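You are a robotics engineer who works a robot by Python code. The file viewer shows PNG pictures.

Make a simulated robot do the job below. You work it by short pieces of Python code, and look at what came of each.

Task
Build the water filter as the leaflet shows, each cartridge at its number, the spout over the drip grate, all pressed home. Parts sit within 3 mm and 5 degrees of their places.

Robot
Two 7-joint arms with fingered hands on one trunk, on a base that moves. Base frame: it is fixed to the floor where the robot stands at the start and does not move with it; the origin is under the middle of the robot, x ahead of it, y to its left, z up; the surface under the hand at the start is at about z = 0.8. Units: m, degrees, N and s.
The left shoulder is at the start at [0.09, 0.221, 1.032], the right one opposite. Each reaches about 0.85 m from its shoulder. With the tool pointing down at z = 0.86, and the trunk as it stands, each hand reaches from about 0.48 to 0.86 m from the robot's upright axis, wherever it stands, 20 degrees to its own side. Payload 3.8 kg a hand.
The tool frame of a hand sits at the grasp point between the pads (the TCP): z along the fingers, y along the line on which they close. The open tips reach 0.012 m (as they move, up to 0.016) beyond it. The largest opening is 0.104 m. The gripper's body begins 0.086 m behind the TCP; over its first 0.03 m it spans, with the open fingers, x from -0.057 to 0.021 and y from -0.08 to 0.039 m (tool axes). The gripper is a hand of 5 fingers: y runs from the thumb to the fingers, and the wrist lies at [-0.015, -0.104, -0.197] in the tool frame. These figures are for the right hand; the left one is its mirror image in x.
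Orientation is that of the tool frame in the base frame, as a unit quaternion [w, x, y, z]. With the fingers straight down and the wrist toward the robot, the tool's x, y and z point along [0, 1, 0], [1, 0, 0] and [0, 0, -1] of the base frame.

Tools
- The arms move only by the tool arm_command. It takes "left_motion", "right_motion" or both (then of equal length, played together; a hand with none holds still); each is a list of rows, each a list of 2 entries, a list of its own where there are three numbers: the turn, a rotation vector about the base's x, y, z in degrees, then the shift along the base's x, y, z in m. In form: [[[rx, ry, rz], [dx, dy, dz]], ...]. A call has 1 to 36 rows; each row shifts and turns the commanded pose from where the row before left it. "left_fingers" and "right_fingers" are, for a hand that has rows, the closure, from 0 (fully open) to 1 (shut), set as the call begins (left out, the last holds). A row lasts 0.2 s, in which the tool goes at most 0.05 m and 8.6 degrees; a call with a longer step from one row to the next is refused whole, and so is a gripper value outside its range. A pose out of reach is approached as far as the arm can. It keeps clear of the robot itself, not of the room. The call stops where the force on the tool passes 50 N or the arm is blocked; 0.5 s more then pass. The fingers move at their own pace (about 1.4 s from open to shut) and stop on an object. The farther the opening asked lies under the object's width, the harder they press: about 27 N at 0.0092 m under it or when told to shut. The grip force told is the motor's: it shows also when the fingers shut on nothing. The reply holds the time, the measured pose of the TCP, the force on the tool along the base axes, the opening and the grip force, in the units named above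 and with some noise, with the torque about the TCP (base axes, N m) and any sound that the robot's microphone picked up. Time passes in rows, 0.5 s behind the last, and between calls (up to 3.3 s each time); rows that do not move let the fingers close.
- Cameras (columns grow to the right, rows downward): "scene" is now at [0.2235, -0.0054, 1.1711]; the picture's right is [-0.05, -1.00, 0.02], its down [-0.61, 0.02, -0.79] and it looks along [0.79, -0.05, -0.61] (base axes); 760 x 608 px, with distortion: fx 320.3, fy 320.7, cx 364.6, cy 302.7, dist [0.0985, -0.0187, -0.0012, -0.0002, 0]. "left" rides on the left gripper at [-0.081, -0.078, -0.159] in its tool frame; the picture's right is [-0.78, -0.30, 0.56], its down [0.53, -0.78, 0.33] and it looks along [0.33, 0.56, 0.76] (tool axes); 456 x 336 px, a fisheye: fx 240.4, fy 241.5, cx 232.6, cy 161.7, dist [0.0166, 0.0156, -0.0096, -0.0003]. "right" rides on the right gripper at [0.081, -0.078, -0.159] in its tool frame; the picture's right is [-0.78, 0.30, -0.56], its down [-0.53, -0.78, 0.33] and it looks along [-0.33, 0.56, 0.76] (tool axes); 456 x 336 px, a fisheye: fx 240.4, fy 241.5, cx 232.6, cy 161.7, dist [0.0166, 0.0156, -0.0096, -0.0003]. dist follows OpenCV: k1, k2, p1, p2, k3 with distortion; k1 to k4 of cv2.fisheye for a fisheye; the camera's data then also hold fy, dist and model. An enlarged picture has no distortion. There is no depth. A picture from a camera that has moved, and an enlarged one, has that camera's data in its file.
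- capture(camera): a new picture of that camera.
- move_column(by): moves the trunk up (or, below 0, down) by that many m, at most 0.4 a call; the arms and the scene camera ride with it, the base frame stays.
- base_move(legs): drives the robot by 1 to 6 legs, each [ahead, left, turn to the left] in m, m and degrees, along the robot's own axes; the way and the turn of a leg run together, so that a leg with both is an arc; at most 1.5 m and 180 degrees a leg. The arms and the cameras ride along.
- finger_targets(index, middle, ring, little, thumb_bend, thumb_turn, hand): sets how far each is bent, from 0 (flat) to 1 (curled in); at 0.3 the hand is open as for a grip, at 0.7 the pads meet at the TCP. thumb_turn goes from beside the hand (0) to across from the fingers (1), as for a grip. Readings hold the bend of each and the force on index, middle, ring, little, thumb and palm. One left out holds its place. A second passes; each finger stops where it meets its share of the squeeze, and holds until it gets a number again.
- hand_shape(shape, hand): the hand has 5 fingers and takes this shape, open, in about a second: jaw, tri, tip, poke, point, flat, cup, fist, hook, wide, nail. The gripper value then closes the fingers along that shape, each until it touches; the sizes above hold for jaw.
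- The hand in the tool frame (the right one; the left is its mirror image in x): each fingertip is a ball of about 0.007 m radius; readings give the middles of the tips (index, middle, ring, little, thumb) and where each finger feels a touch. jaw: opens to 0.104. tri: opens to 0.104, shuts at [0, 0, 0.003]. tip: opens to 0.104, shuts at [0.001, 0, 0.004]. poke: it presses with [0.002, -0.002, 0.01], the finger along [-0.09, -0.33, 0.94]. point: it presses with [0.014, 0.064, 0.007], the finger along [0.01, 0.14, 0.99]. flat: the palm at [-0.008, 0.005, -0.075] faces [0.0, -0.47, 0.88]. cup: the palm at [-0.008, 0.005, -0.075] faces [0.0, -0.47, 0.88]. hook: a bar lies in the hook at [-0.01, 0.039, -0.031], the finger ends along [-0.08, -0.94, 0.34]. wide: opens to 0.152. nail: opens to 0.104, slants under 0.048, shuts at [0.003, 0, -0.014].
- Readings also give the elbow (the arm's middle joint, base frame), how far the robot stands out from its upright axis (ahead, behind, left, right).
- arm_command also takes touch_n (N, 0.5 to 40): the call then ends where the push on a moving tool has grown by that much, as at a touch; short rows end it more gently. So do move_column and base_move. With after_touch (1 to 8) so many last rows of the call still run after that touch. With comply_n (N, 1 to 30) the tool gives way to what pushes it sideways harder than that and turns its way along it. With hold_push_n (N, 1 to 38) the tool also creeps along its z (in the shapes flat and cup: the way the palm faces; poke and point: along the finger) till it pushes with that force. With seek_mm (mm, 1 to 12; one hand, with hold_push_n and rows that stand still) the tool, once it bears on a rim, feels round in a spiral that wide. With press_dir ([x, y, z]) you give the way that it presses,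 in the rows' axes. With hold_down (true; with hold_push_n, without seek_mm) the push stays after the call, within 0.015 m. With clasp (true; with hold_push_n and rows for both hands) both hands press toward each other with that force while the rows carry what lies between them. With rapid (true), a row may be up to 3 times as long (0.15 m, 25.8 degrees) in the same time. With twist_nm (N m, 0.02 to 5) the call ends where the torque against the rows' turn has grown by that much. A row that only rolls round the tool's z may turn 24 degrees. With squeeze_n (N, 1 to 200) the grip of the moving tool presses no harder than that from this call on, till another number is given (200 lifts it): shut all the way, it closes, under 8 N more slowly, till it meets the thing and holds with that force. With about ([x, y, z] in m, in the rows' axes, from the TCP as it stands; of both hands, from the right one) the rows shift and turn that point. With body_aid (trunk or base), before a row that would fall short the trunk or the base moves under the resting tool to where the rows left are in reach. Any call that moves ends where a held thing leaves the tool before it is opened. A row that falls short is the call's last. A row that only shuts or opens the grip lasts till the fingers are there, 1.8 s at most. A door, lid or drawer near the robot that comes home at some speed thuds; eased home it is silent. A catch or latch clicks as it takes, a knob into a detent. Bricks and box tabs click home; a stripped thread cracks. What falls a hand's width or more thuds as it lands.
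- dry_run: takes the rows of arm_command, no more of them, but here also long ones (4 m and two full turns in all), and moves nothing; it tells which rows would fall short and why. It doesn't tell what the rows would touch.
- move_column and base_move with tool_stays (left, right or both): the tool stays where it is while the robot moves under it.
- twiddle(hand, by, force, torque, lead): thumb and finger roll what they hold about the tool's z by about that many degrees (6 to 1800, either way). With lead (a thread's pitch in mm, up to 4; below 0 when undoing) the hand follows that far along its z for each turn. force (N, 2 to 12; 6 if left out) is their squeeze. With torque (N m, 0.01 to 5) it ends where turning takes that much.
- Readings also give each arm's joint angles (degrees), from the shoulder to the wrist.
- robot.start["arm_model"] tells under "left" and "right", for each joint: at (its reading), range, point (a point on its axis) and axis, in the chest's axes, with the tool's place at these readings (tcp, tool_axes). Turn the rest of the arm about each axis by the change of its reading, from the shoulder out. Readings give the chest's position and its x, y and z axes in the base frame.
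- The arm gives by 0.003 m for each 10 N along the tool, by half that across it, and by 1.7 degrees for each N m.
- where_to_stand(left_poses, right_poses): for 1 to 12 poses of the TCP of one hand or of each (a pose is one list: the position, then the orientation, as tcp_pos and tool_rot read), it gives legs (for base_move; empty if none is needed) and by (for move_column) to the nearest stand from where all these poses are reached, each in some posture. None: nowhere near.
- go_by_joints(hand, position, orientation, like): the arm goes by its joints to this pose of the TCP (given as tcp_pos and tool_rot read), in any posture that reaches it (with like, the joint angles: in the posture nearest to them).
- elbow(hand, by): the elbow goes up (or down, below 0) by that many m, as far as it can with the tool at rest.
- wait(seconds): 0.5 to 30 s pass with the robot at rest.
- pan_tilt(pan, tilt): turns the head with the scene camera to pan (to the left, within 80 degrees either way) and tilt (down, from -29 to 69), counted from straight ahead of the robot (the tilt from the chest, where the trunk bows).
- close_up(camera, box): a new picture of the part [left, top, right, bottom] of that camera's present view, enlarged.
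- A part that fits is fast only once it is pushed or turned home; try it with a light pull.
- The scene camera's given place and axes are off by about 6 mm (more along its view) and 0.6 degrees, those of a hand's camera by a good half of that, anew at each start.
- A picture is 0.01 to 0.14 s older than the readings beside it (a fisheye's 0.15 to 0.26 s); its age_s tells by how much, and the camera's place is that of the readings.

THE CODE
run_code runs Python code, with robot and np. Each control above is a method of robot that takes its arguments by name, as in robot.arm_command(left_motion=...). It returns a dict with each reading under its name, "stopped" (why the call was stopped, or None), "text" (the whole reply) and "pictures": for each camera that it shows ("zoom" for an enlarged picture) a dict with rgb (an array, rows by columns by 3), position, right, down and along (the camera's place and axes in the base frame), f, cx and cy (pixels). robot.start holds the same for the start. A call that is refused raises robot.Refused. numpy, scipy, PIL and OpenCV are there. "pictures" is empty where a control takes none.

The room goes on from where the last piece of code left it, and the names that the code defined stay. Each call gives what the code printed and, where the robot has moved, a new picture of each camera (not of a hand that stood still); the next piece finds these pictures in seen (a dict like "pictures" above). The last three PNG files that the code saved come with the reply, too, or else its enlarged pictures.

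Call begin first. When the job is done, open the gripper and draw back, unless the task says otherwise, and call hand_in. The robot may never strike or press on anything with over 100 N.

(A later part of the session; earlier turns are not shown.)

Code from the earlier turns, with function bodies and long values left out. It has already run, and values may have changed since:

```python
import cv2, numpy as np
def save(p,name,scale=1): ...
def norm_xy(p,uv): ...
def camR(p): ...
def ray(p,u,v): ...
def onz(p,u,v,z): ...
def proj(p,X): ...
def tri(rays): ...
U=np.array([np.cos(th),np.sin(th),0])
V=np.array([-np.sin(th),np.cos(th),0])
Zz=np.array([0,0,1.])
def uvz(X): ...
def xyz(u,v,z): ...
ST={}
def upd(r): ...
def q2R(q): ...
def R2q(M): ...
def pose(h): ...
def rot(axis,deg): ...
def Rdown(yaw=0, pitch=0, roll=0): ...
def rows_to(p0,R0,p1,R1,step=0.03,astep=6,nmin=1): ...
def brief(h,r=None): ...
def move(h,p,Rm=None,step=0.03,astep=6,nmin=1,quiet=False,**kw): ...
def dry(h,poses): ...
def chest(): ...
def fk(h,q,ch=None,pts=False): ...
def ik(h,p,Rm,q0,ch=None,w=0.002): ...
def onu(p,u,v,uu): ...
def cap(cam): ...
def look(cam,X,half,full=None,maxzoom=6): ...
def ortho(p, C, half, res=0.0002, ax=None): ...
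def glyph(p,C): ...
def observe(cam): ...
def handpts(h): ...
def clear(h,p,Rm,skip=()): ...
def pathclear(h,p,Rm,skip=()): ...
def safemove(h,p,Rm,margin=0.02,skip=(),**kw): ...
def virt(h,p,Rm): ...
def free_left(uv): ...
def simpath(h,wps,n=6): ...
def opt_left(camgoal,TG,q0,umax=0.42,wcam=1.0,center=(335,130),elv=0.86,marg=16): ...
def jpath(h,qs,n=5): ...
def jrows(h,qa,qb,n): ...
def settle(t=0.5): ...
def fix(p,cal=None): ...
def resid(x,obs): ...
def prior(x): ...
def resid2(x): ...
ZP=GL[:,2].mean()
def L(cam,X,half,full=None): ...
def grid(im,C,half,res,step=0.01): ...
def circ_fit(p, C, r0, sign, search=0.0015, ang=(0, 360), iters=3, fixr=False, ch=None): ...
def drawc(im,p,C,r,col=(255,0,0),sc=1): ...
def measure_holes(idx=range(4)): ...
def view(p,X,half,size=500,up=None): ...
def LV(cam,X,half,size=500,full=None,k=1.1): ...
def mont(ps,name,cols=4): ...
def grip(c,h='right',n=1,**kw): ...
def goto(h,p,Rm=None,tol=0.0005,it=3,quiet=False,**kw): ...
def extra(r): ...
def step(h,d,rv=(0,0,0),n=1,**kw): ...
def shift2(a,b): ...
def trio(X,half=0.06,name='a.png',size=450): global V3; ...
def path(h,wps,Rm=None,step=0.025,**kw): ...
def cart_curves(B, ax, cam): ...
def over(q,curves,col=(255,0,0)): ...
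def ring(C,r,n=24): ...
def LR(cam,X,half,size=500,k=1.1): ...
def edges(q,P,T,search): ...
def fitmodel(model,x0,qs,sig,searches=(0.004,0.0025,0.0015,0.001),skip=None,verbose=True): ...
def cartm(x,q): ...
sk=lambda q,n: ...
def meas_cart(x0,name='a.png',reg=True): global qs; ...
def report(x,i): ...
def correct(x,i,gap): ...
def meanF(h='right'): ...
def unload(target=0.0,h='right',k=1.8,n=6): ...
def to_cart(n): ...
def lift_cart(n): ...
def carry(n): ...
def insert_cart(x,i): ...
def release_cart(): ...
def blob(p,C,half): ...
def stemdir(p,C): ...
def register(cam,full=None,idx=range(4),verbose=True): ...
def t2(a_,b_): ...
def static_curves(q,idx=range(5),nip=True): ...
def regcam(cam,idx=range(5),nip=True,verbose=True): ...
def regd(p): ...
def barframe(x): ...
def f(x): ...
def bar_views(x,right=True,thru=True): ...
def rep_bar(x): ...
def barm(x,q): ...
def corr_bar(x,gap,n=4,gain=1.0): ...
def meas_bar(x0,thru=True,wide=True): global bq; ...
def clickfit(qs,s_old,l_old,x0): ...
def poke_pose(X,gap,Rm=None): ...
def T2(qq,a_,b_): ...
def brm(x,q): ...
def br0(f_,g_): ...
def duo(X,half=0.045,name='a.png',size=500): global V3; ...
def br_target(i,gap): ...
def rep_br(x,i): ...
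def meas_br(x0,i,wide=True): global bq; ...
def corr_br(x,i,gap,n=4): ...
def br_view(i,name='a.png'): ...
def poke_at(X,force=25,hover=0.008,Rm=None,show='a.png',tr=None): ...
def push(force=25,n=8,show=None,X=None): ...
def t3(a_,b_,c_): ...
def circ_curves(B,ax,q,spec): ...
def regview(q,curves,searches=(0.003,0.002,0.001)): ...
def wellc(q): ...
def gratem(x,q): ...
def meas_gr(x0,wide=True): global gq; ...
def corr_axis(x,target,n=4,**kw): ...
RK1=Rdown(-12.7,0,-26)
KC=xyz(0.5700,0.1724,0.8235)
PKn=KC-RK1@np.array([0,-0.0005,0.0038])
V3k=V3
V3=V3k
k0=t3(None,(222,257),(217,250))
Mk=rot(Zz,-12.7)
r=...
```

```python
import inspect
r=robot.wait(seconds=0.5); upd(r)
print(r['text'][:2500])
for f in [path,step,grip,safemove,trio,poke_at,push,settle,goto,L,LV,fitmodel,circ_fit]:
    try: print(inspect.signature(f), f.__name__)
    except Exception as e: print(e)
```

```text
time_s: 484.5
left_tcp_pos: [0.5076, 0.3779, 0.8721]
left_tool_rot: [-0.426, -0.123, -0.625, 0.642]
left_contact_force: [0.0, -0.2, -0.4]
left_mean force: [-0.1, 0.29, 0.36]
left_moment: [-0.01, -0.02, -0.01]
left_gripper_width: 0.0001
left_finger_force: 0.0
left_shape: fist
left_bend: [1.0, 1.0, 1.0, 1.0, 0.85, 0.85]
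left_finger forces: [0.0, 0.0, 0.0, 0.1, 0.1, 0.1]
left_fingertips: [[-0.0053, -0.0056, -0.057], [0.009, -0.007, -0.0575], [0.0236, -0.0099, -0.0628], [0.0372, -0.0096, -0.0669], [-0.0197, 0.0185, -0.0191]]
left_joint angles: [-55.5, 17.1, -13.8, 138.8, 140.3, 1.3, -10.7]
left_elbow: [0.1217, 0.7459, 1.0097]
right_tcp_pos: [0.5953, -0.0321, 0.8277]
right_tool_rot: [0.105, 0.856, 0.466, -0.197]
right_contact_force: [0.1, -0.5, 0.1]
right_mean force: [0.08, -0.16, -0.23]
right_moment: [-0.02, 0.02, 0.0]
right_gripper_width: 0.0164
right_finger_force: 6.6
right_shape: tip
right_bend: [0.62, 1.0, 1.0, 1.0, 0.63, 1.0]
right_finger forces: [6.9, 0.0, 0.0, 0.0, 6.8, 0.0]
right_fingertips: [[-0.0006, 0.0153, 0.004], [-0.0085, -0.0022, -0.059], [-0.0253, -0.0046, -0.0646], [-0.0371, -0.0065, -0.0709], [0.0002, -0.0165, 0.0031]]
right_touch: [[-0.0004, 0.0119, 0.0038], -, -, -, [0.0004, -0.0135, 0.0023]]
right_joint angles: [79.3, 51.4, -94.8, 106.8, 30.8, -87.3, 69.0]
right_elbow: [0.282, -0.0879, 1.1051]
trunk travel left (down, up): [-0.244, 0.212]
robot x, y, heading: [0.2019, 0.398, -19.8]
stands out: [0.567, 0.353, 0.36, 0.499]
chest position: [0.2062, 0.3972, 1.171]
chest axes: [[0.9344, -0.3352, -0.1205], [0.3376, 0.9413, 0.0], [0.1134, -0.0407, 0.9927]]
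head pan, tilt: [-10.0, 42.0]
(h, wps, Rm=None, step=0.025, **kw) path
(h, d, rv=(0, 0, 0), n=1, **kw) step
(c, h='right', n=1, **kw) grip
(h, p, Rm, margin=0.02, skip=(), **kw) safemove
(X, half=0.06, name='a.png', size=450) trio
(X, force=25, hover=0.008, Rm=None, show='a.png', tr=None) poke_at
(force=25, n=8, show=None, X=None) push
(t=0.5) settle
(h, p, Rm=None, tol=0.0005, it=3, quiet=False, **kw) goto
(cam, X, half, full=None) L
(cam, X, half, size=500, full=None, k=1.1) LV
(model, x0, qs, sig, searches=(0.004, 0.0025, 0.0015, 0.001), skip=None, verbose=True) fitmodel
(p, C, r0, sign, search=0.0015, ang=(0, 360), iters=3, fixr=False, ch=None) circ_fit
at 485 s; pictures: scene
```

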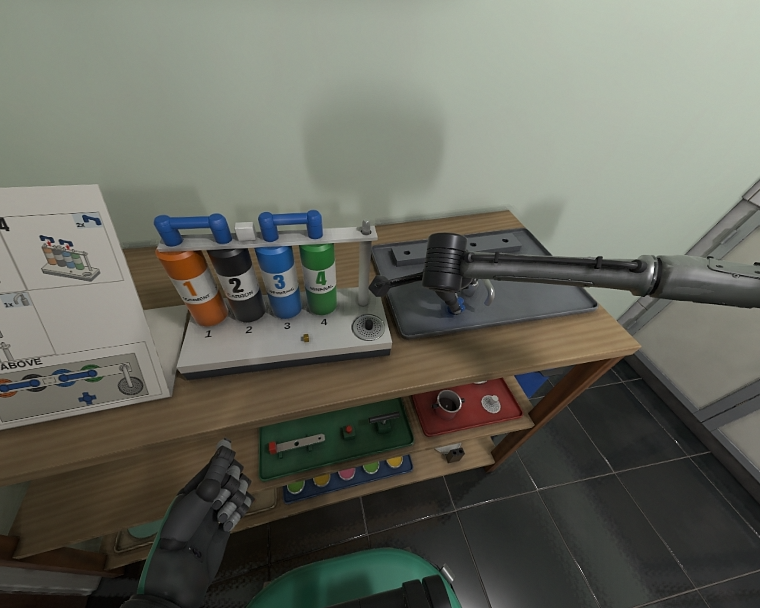

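```python
p,R=pose('right'); print(uvz(p))
trio(xyz(0.5697,0.1754,0.822),0.05,'a.png')
import sys
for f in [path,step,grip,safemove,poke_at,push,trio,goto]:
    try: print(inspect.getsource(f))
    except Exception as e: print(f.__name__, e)
```

```text
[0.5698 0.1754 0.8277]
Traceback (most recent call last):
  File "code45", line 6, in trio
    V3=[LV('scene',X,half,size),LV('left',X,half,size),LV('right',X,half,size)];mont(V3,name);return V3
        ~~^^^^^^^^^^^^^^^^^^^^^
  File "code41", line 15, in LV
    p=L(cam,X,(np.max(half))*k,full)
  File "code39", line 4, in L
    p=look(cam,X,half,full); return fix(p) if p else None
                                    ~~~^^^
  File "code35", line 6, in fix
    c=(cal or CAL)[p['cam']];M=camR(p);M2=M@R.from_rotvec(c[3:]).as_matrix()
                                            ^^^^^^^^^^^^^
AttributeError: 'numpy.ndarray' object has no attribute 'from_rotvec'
at 485 s; pictures: 1536_zoom.png
```

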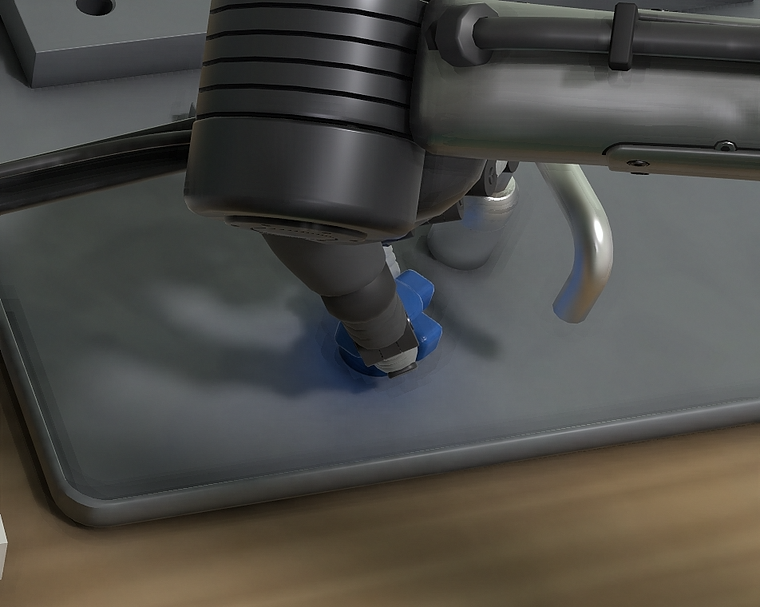

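```python
from scipy.spatial.transform import Rotation as R
trio(xyz(0.5697,0.1754,0.822),0.05,'a.png')
```

```text
at 485 s; pictures: a.png
```

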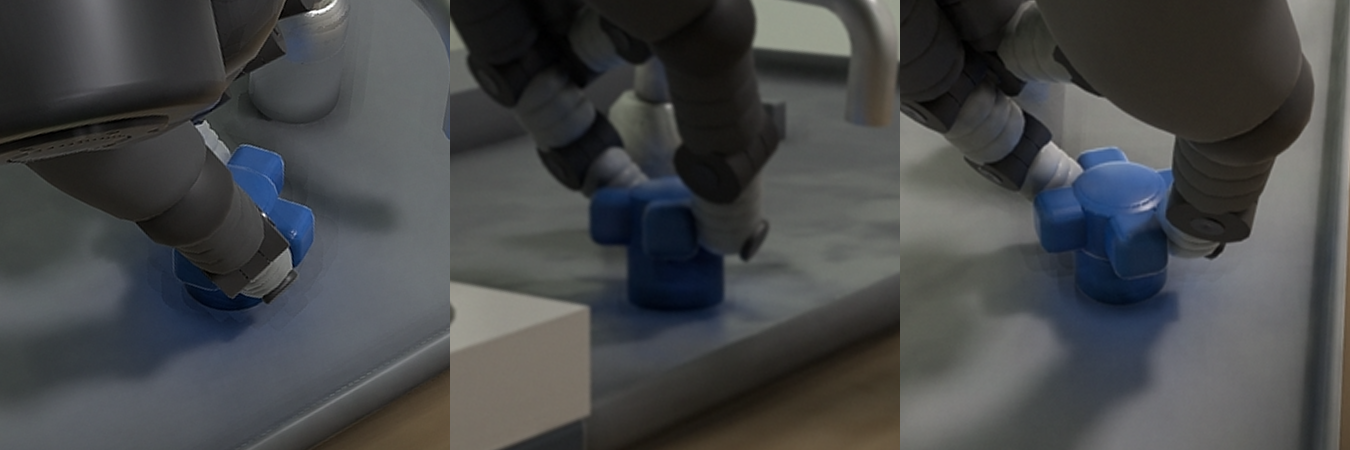

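```python
pk0,Rk0=pose('right')
step('right',(0,0,0.012),n=3);brief('right')
r=path('right',[xyz(0.545,0.1754,0.865),xyz(0.50,0.185,0.895)],RK1,step=0.012)
settle()
pr,Rr=pose('right');print(uvz(pr),ST['right_finger forces'])
trio(pr+[0,0,-0.008],0.05,'a.png')
print('left',uvz(pose('left')[0]),[uvz(pose('left')[1][:,i]) for i in range(3)])
```

```text
right uvz [0.5705 0.1743 0.8404] F [-0.5, -0.8, -0.6] M [0.02, 0.01, -0.03] w 0.0164 gf 7.2 ff [6.9, 0.0, 0.0, 0.0, 6.7, 0.0] stop: None
right uvz [0.5006 0.185  0.8944] F [-0.4, -0.6, -0.6] M [-0.02, -0.02, -0.02] w 0.0163 gf 7.6 ff [7.1, 0.1, 0.0, 0.0, 6.7, 0.0] stop: None
  > right_touch: [[-0.0003, 0.0119, 0.0035], -, -, -, [0.0002, -0.0116, 0.0021]]
[82.2, 59.4, -91.7, 126.4, 34.2, -99.5, 71.1]
[0.5009 0.1851 0.8942] [6.9, 0.1, 0.0, 0.1, 6.7, 0.0]
left [0.3458 0.5299 0.8721] [array([-0.4318, -0.5791, -0.6915]), array([ 0.6084,  0.379 , -0.6973]), array([ 0.6659, -0.7218,  0.1887])]
at 488 s; pictures: scene, right, a.png
```

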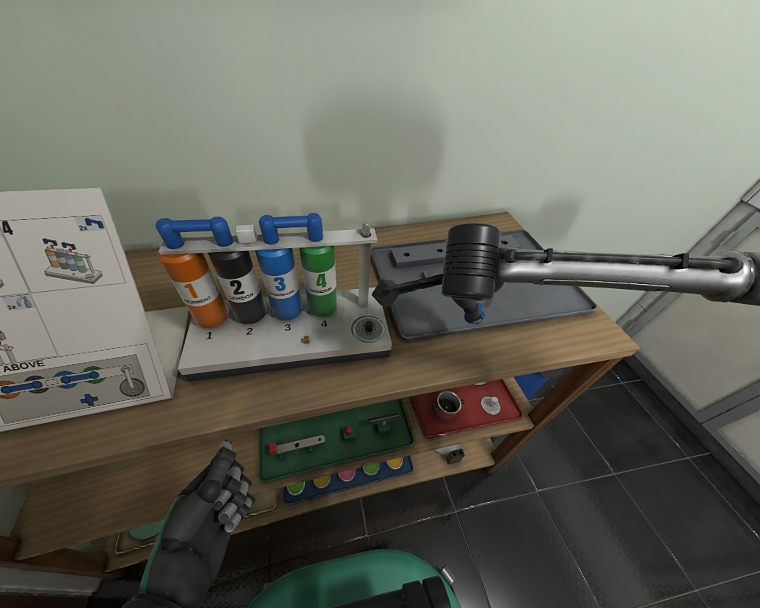

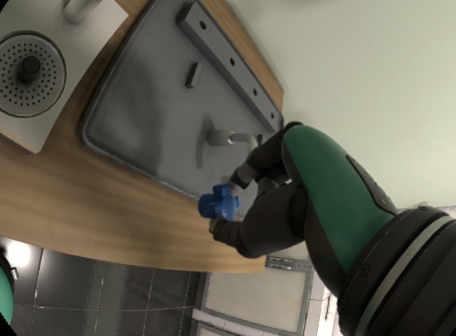

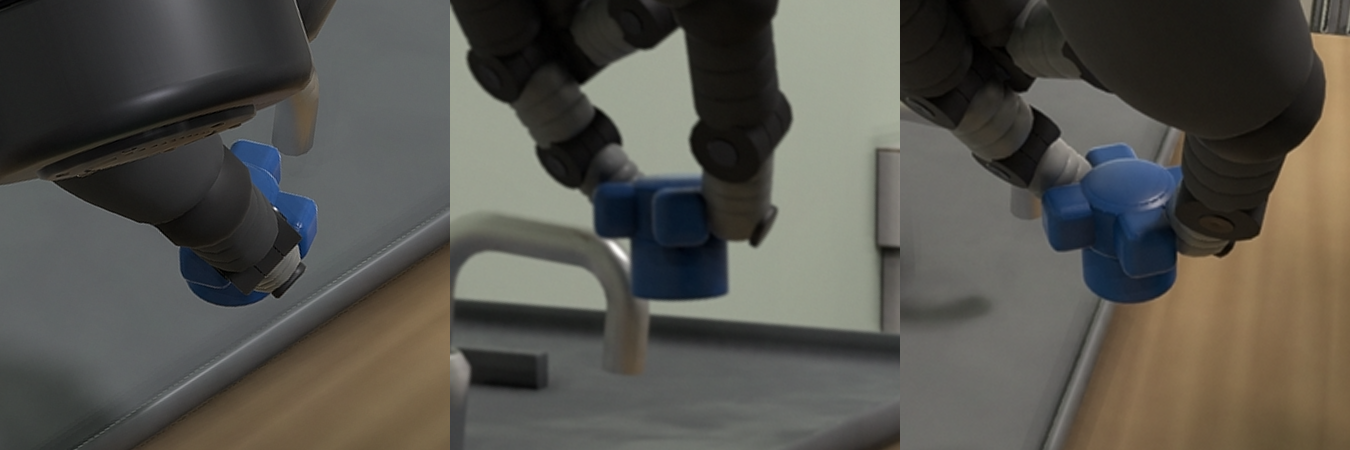

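```python
pl,Rl=pose('left')
r=safemove('left',pl+xyz(-0.005,0.085,-0.008),Rl,margin=0.0)
print(uvz(pose('left')[0]))
RK2=Rdown(44.2,0,-26)
RKm=Rdown(20,0,-26)
print(dry('right',[(xyz(0.485,0.28,0.905),RKm),(xyz(0.48,0.40,0.905),RK2),(xyz(0.5115,0.4607,0.897),RK2)]))
for (pp,RR) in [(xyz(0.485,0.28,0.905),RKm),(xyz(0.48,0.40,0.905),RK2),(xyz(0.5115,0.4607,0.897),RK2),(xyz(0.5115,0.4607,0.868),RK2)]:
    print('cam',uvz(pp+RR@np.array([0.081,-0.078,-0.159])),'wrist',uvz(pp+RR@np.array([-0.015,-0.104,-0.197])),'knuckles',[uvz(pp+RR@np.array(k)).round(3) for k in [(0.02,0.048,-0.06),(-0.058,0.04,-0.07),(-0.058,0.04,-0.12),(0.02,0.04,-0.12)]])
```

```text
left uvz [0.3399 0.615  0.8644] F [0.9, 0.3, 0.6] M [0.0, -0.03, 0.01] w 0.0001 gf 0.1 ff [0.0, 0.1, 0.0, 0.2, 0.0, 0.1] stop: None
  > right_touch: [[-0.0002, 0.0122, 0.0037], -, -, -, [-0.0001, -0.0116, 0.002]]
   err [-0.7579  0.4016  0.3   ] [ 0.1018  0.1922 -0.133 ] J [-61.4, 21.2, 3.9, 137.1, 139.0, -9.7, 4.7]
[0.3399 0.615  0.8644]
every row is in reach
right fingertips at the last pose, as now bent (base frame): [[0.654, 0.261, 0.894], [0.629, 0.273, 0.954], [0.631, 0.26, 0.967], [0.633, 0.252, 0.977], [0.623, 0.248, 0.894]]
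None
cam [0.363  0.3872 1.0124] wrist [0.3623 0.3129 1.0886] knuckles [array([0.515, 0.338, 0.95 ]), array([0.53 , 0.274, 0.993]), array([0.522, 0.294, 1.038]), array([0.498, 0.36 , 1.004])]
cam [0.3247 0.4478 1.0124] wrist [0.3546 0.3797 1.0886] knuckles [array([0.484, 0.465, 0.95 ]), array([0.524, 0.413, 0.993]), array([0.508, 0.428, 1.038]), array([0.459, 0.478, 1.004])]
cam [0.3562 0.5085 1.0044] wrist [0.3861 0.4404 1.0806] knuckles [array([0.515, 0.526, 0.942]), array([0.555, 0.473, 0.985]), array([0.54 , 0.489, 1.03 ]), array([0.491, 0.539, 0.996])]
cam [0.3562 0.5085 0.9754] wrist [0.3861 0.4404 1.0516] knuckles [array([0.515, 0.526, 0.913]), array([0.555, 0.473, 0.956]), array([0.54 , 0.489, 1.001]), array([0.491, 0.539, 0.967])]
at 489 s; pictures: scene, left
```

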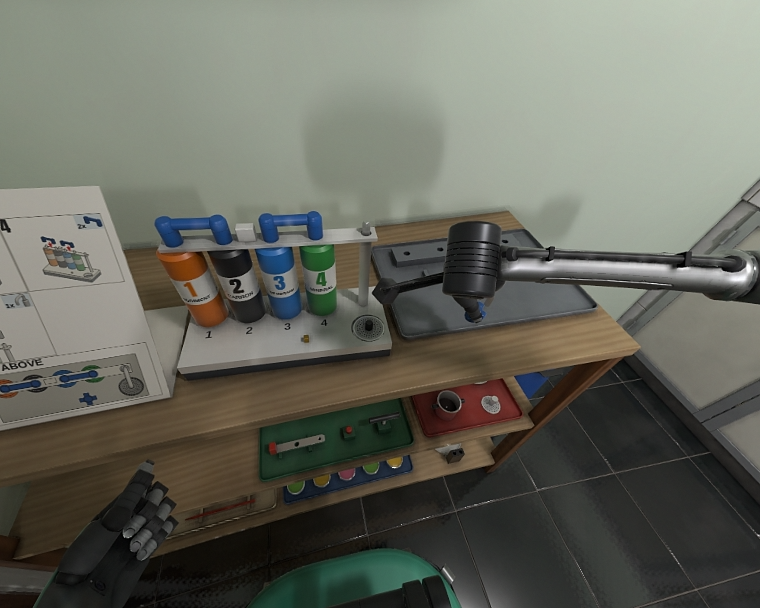

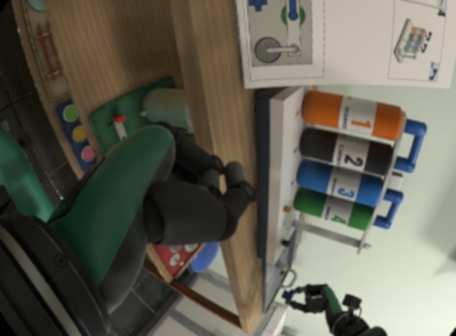

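```python
r=path('right',[(xyz(0.485,0.28,0.905),RKm),(xyz(0.475,0.40,0.90),RK2),(xyz(0.485,0.4607,0.895),RK2)],step=0.015)
settle()
pr,Rr=pose('right');print(uvz(pr),ST['right_finger forces'])
trio(xyz(0.52,0.4607,0.91),0.10,'a.png')
```

```text
right uvz [0.4831 0.4625 0.8941] F [-0.1, -0.6, 0.0] M [-0.03, 0.02, 0.01] w 0.0163 gf 7.0 ff [7.0, 0.0, 0.0, 0.0, 7.0, 0.0] stop: None
  > right_touch: [[-0.0003, 0.012, 0.0036], -, -, -, [0.0, -0.0118, 0.0023]]
[84.9, 28.3, -95.9, 122.9, 30.4, -81.8, 48.2]
[0.4829 0.4621 0.8939] [7.0, 0.1, 0.0, 0.0, 6.9, 0.0]
at 494 s; pictures: scene, right, a.png
```

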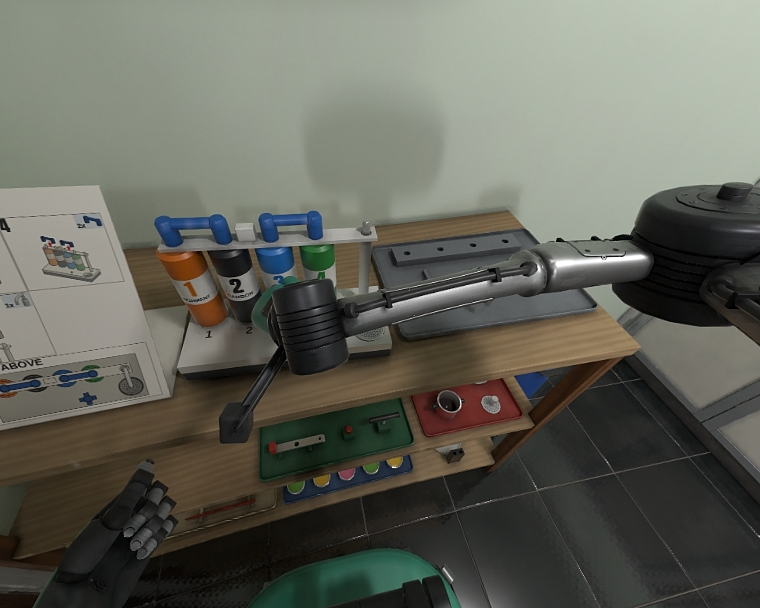

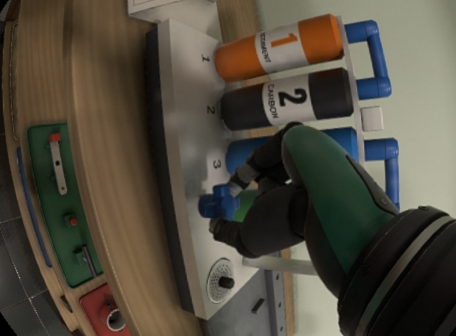

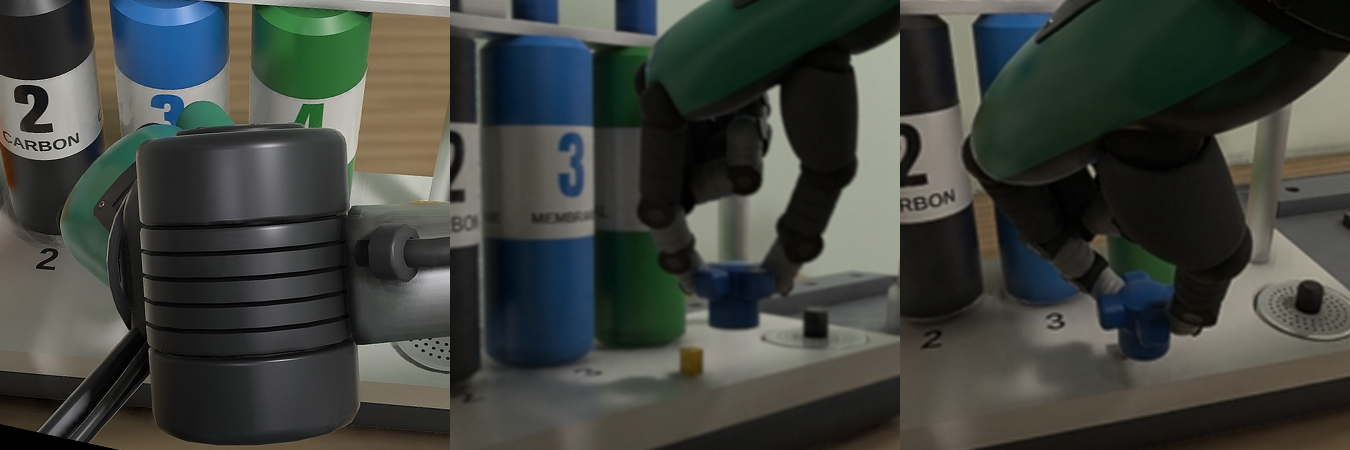

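```python
r=move('right',xyz(0.5115,0.4607,0.892),RK2,step=0.005,touch_n=3)
settle()
pr,Rr=pose('right');print(uvz(pr),ST['right_finger forces'])
Xs=xyz(0.5115,0.4607,0.872)
V2=[LV('left',Xs,0.032,680),LV('right',Xs,0.032,680)];mont(V2,'a.png')
```

```text
right uvz [0.5134 0.4586 0.8919] F [0.7, 0.0, -0.9] M [0.01, -0.02, -0.03] w 0.0177 gf 6.8 ff [7.7, 0.0, 0.0, 0.1, 7.5, 0.0] stop: None
  > right_touch: [[-0.0005, 0.0123, 0.0046], -, -, -, [-0.0006, -0.013, 0.0025]]
   err [ 1.0819 -2.6437 -0.1   ] [-0.1035 -0.2806 -0.0574] J [84.9, 28.6, -95.0, 118.1, 31.4, -77.8, 44.8]
[0.5133 0.4587 0.8918] [7.6, 0.0, 0.0, 0.0, 7.5, 0.0]
at 496 s; pictures: scene, right, a.png
```

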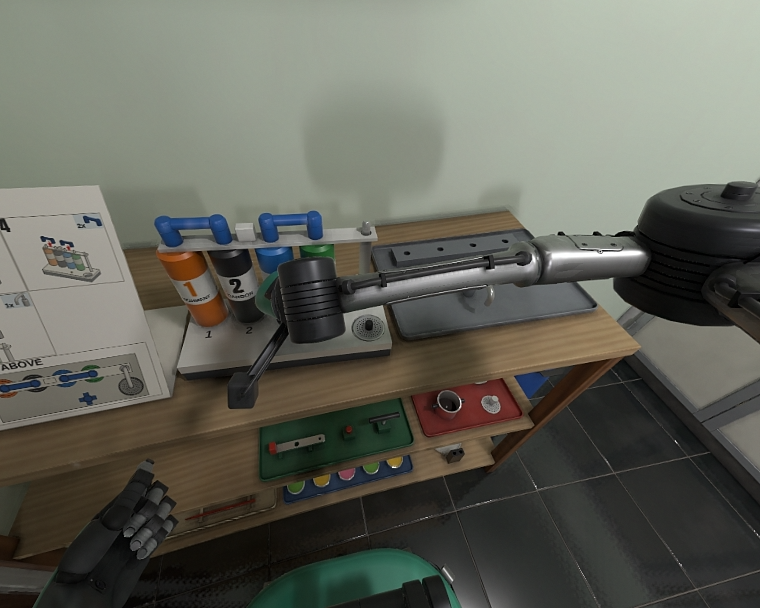

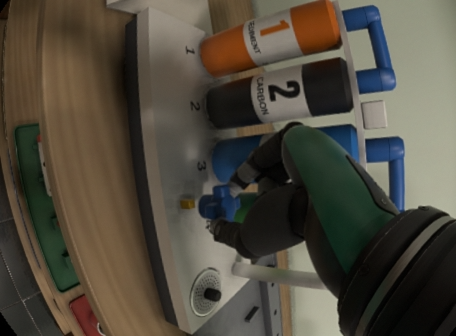

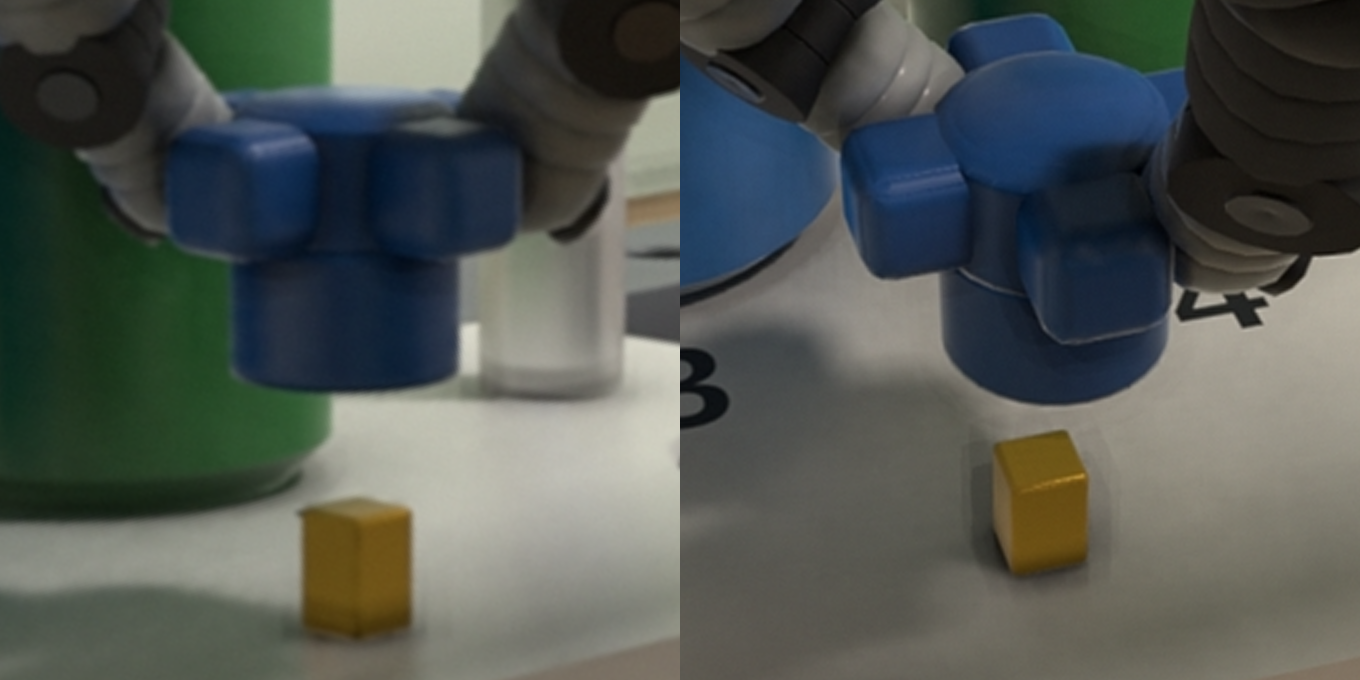

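```python
def seg(A,B,name,n=8,t0=0.15,t1=0.85):
    t=np.linspace(t0,t1,n)[:,None];d=(B-A)/np.linalg.norm(B-A);return (A+(B-A)*t,np.tile(d,(n,1)),name)
def stem_curves(q,yaw=-0.8,h=0.0135,a=0.0038):
    C=xyz(0.5115,0.4607,ZP);ex=rot(Zz,yaw)@U;ey=rot(Zz,yaw)@V
    cs=[C+a*(sx*ex+sy*ey) for sx,sy in [(-1,-1),(-1,1),(1,1),(1,-1)]]
    w=q['position']-C;s_=np.cross(Zz,w);lat=[(c-C)@s_ for c in cs];dep=[(c-C)@w for c in cs]
    out=[seg(cs[i],cs[i]+h*Zz,'sv') for i in (int(np.argmin(lat)),int(np.argmax(lat)))]
    far=int(np.argmin(dep));near=int(np.argmax(dep))
    for j in (1,-1):
        out.append(seg(cs[far]+h*Zz,cs[(far+j)%4]+h*Zz,'st',5,0.25,0.75))
    return out
def knob_frame(x):
    B=xyz(*x[:3]);ax=Zz+np.tan(np.radians(x[3]))*U+np.tan(np.radians(x[4]))*V;ax/=np.linalg.norm(ax)
    ex=rot(Zz,x[5])@U;ex=ex-(ex@ax)*ax;ex/=np.linalg.norm(ex);return B,ax,ex,np.cross(ax,ex)
def knob_draw(x,q):
    B,ax,ex,ey=knob_frame(x)
    out=circ_curves(B,ax,q,[('arc',0.0105,0.0003,-70,70,20,'bot'),('sil',0.0105,0.002,0.008,6,'side',(1,-1)),('arc',0.0105,0.027,0,360,40,'top')])
    for e1,e2 in [(ex,ey),(-ex,ey),(ey,ex),(-ey,ex)]:
        c=[B+0.018*e1+s*0.0055*e2+z*ax for s,z in [(-1,0.013),(1,0.013),(1,0.025),(-1,0.025)]]
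        out+=[seg(c[i],c[(i+1)%4],'end',8,0,1) for i in range(4)]
        out+=[seg(c[i],c[i]-0.009*e1,'arm',6,0,1) for i in (2,3)]
    return out
for q in V2: regview(q,stem_curves(q),(0.0025,0.0015,0.001))
def knob_model(x,q):
    B,ax,ex,ey=knob_frame(x)
    return circ_curves(B,ax,q,[('arc',0.0105,0.0003,-70,70,20,'bot'),('sil',0.0105,0.002,0.0075,6,'side',(1,-1))])
xk=fitmodel(knob_model,[0.512,0.4597,0.8685,0,0,-0.8],V2,[0.003,0.003,0.003,1,1,1],searches=(0.0025,0.0015,0.001))
print(xk)
mont([dict(q,rgb=over(dict(q,rgb=over(q,stem_curves(q),(0,255,0))),knob_draw(xk,q))) for q in V2],'a.png')
```

```text
left shift mm [1.6 2.2] med 0.17 26
   right shift mm [2. 1.] med 0.03 26
   left {'bot': (20, 0.06), 'side': (12, 0.16)}
   right {'bot': (20, 0.03), 'side': (11, 0.29)}
[ 0.5153  0.4581  0.8701 -0.3807  0.7748 -0.8   ]
at 496 s; pictures: a.png
```

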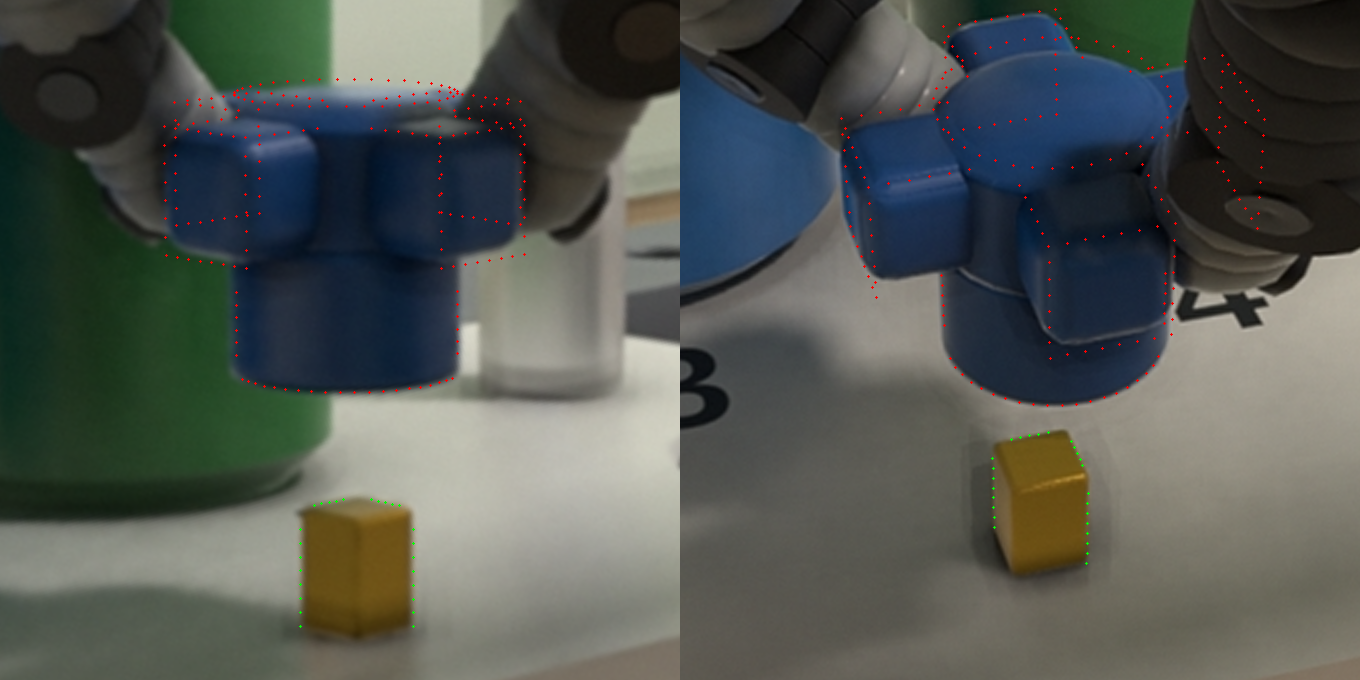

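```python
def meas_knob(x0,name='a.png',zc=None):
    global V2
    Xs=xyz(0.5115,0.4607,zc or (x0[2]+0.002))
    V2=[LV('left',Xs,0.03,680),LV('right',Xs,0.03,680)]
    return V2
pr,Rr=pose('right')
r=step('right',xyz(-0.0038,0.0026,-0.004),n=4);settle();brief('right')
meas_knob([0.5115,0.4607,0.866])
for q in V2: regview(q,stem_curves(q),(0.003,0.0015,0.001))
xk=fitmodel(knob_model,[0.5115,0.4607,0.866,0,0,-0.8],V2,[0.003,0.003,0.003,1,1,1],searches=(0.0025,0.0015,0.001))
print(xk)
mont([dict(q,rgb=over(dict(q,rgb=over(q,stem_curves(q),(0,255,0))),knob_draw(xk,q))) for q in V2],'a.png')
```

```text
right uvz [0.5094 0.4628 0.8889] F [0.7, -1.1, -0.8] M [0.03, 0.01, 0.0] w 0.0177 gf 7.3 ff [7.5, 0.0, 0.0, 0.0, 7.5, 0.1] stop: None
   left shift mm [1.5 2.2] med 0.18 26
   right shift mm [ 1.3 -2.8] med 0.08 15
   left {'bot': (20, 0.06), 'side': (12, 0.25)}
   right {'bot': (12, 0.37), 'side': (9, 0.31)}
[ 0.5132  0.4592  0.8655 -0.6014  1.1024 -0.8   ]
at 498 s; pictures: scene, right, a.png
```

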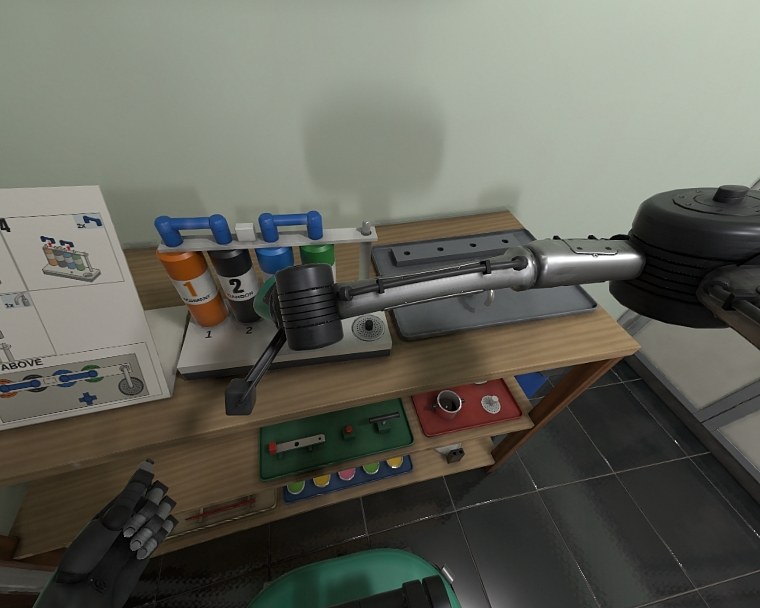

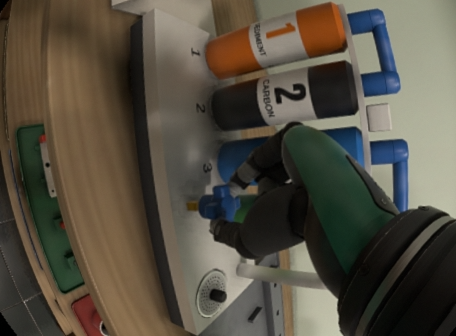

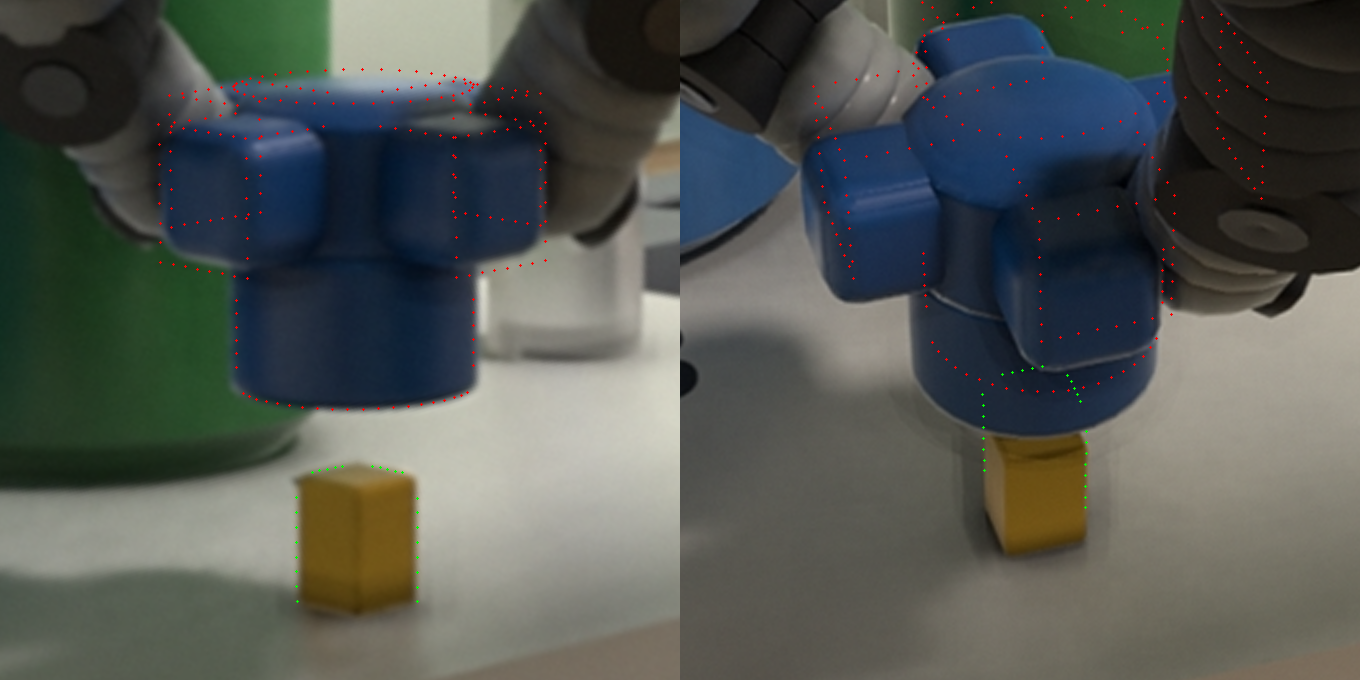

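```python
def stem_curves2(q,yaw=-0.8,h=0.0135,a=0.0038):
    C=xyz(0.5115,0.4607,ZP);ex=rot(Zz,yaw)@U;ey=rot(Zz,yaw)@V
    cs=[C+a*(sx*ex+sy*ey) for sx,sy in [(-1,-1),(-1,1),(1,1),(1,-1)]]
    w=q['position']-C;s_=np.cross(Zz,w);lat=[(c-C)@s_ for c in cs];dep=[(c-C)@w for c in cs]
    out=[seg(cs[i],cs[i]+h*Zz,'sv',8,0.1,0.55) for i in (int(np.argmin(lat)),int(np.argmax(lat)))]
    near=int(np.argmax(dep))
    for j in (1,-1):
        out.append(seg(cs[near],cs[(near+j)%4],'sb',6,0.2,0.8))
    return out
V2[1]['cy']+=45
for q in V2[1:]: regview(q,stem_curves2(q),(0.0015,0.001))
xk=fitmodel(knob_model,[0.5115,0.4607,0.8655,0,0,-0.8],V2,[0.003,0.003,0.003,1,1,1],searches=(0.0015,0.001))
print(xk)
mont([dict(q,rgb=over(dict(q,rgb=over(q,stem_curves2(q),(0,255,0))),knob_draw(xk,q))) for q in V2],'a.png')
```

```text
right shift mm [ 0.1 -1.9] med 0.07 26
   left {'bot': (20, 0.07), 'side': (12, 0.3)}
   right {'bot': (20, 0.16), 'side': (12, 0.24)}
[ 0.5107  0.4614  0.8659  0.1964 -0.0758 -0.8   ]
at 498 s; pictures: a.png
```

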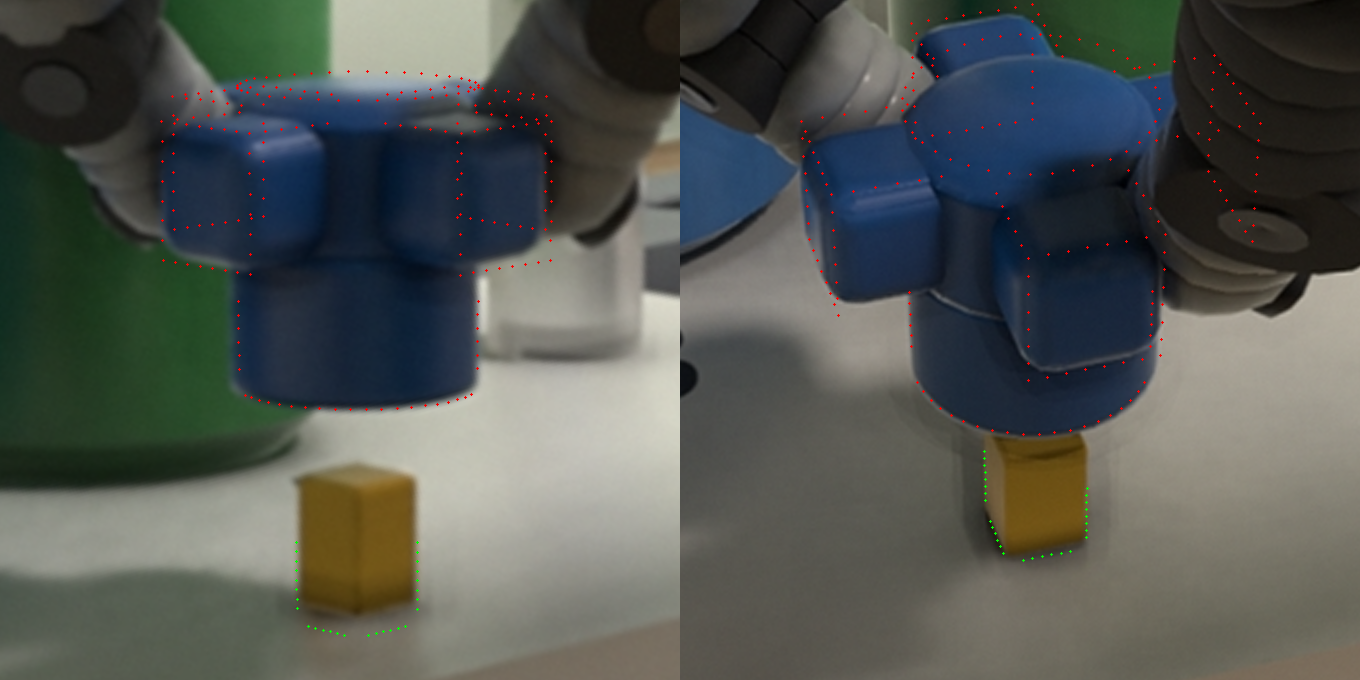

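```python
z0=ST['right_tcp_pos'][2]
r=step('right',(0,0,-0.0055),n=4,touch_n=2);settle();brief('right')
meas_knob([0.5115,0.4607,0.860]);mont(V2,'a.png')
```

```text
right uvz [0.5102 0.4623 0.8825] F [-0.8, -0.3, 0.9] M [0.0, 0.01, 0.02] w 0.0177 gf 6.8 ff [7.7, 0.1, 0.0, 0.1, 7.4, 0.0] stop: None
at 500 s; pictures: scene, right, a.png
```

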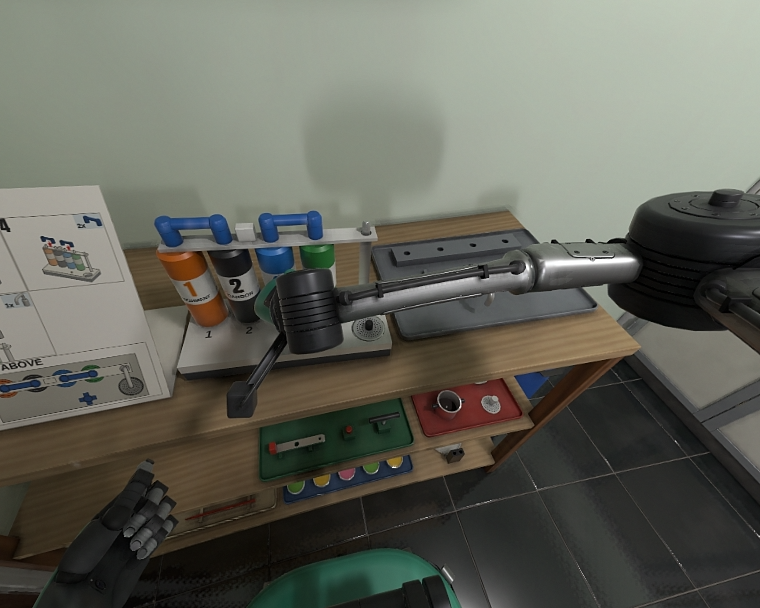

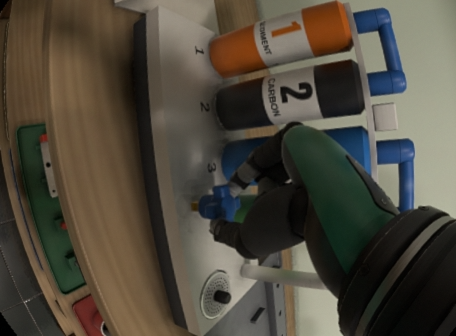

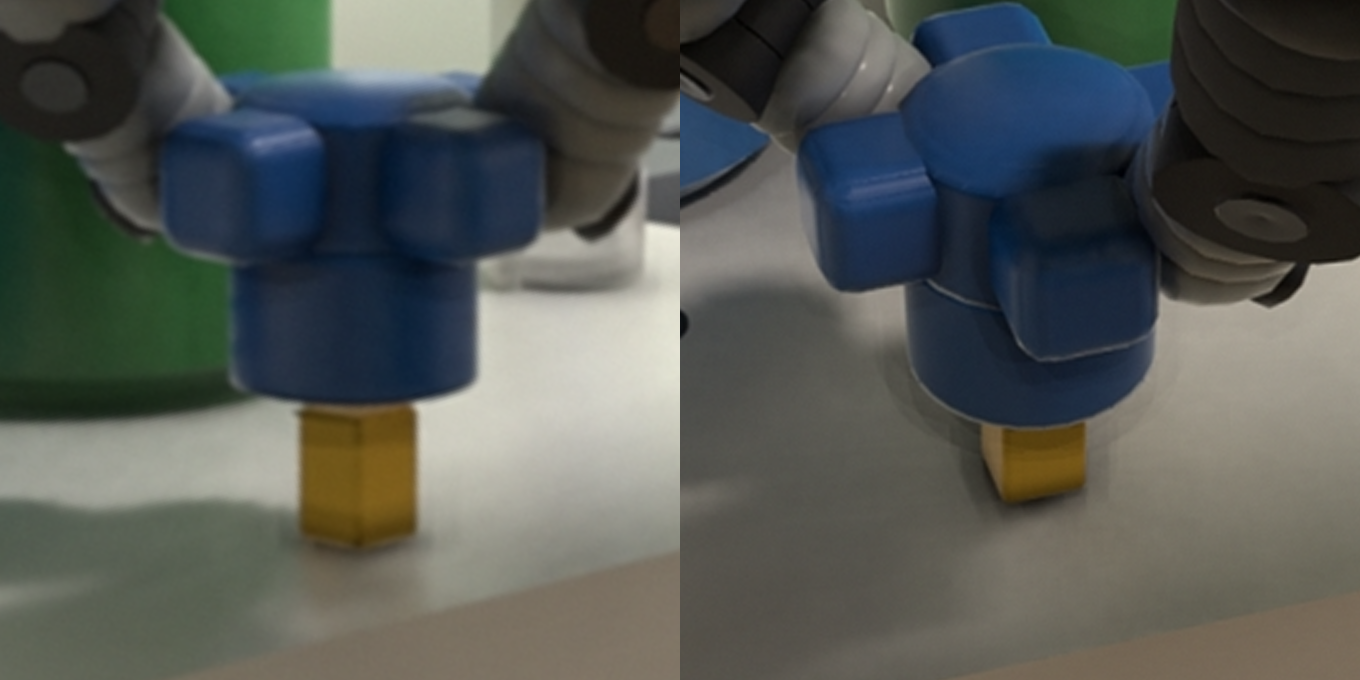

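```python
r=step('right',xyz(0,-0.0003,-0.008),n=8,touch_n=2.5);settle();brief('right');extra(r);print(r['stopped'])
meas_knob([0.5115,0.4607,0.856]);mont(V2,'a.png')
```

```text
right uvz [0.5089 0.4631 0.8753] F [0.7, -0.5, 0.2] M [0.02, 0.01, -0.02] w 0.0179 gf 7.0 ff [7.5, 0.1, 0.0, 0.0, 7.7, 0.1] stop: None
  > right_touch: [[0.0005, 0.0109, 0.0044], -, -, -, [-0.0004, -0.0125, 0.0025]]
None
at 502 s; pictures: scene, right, a.png
```

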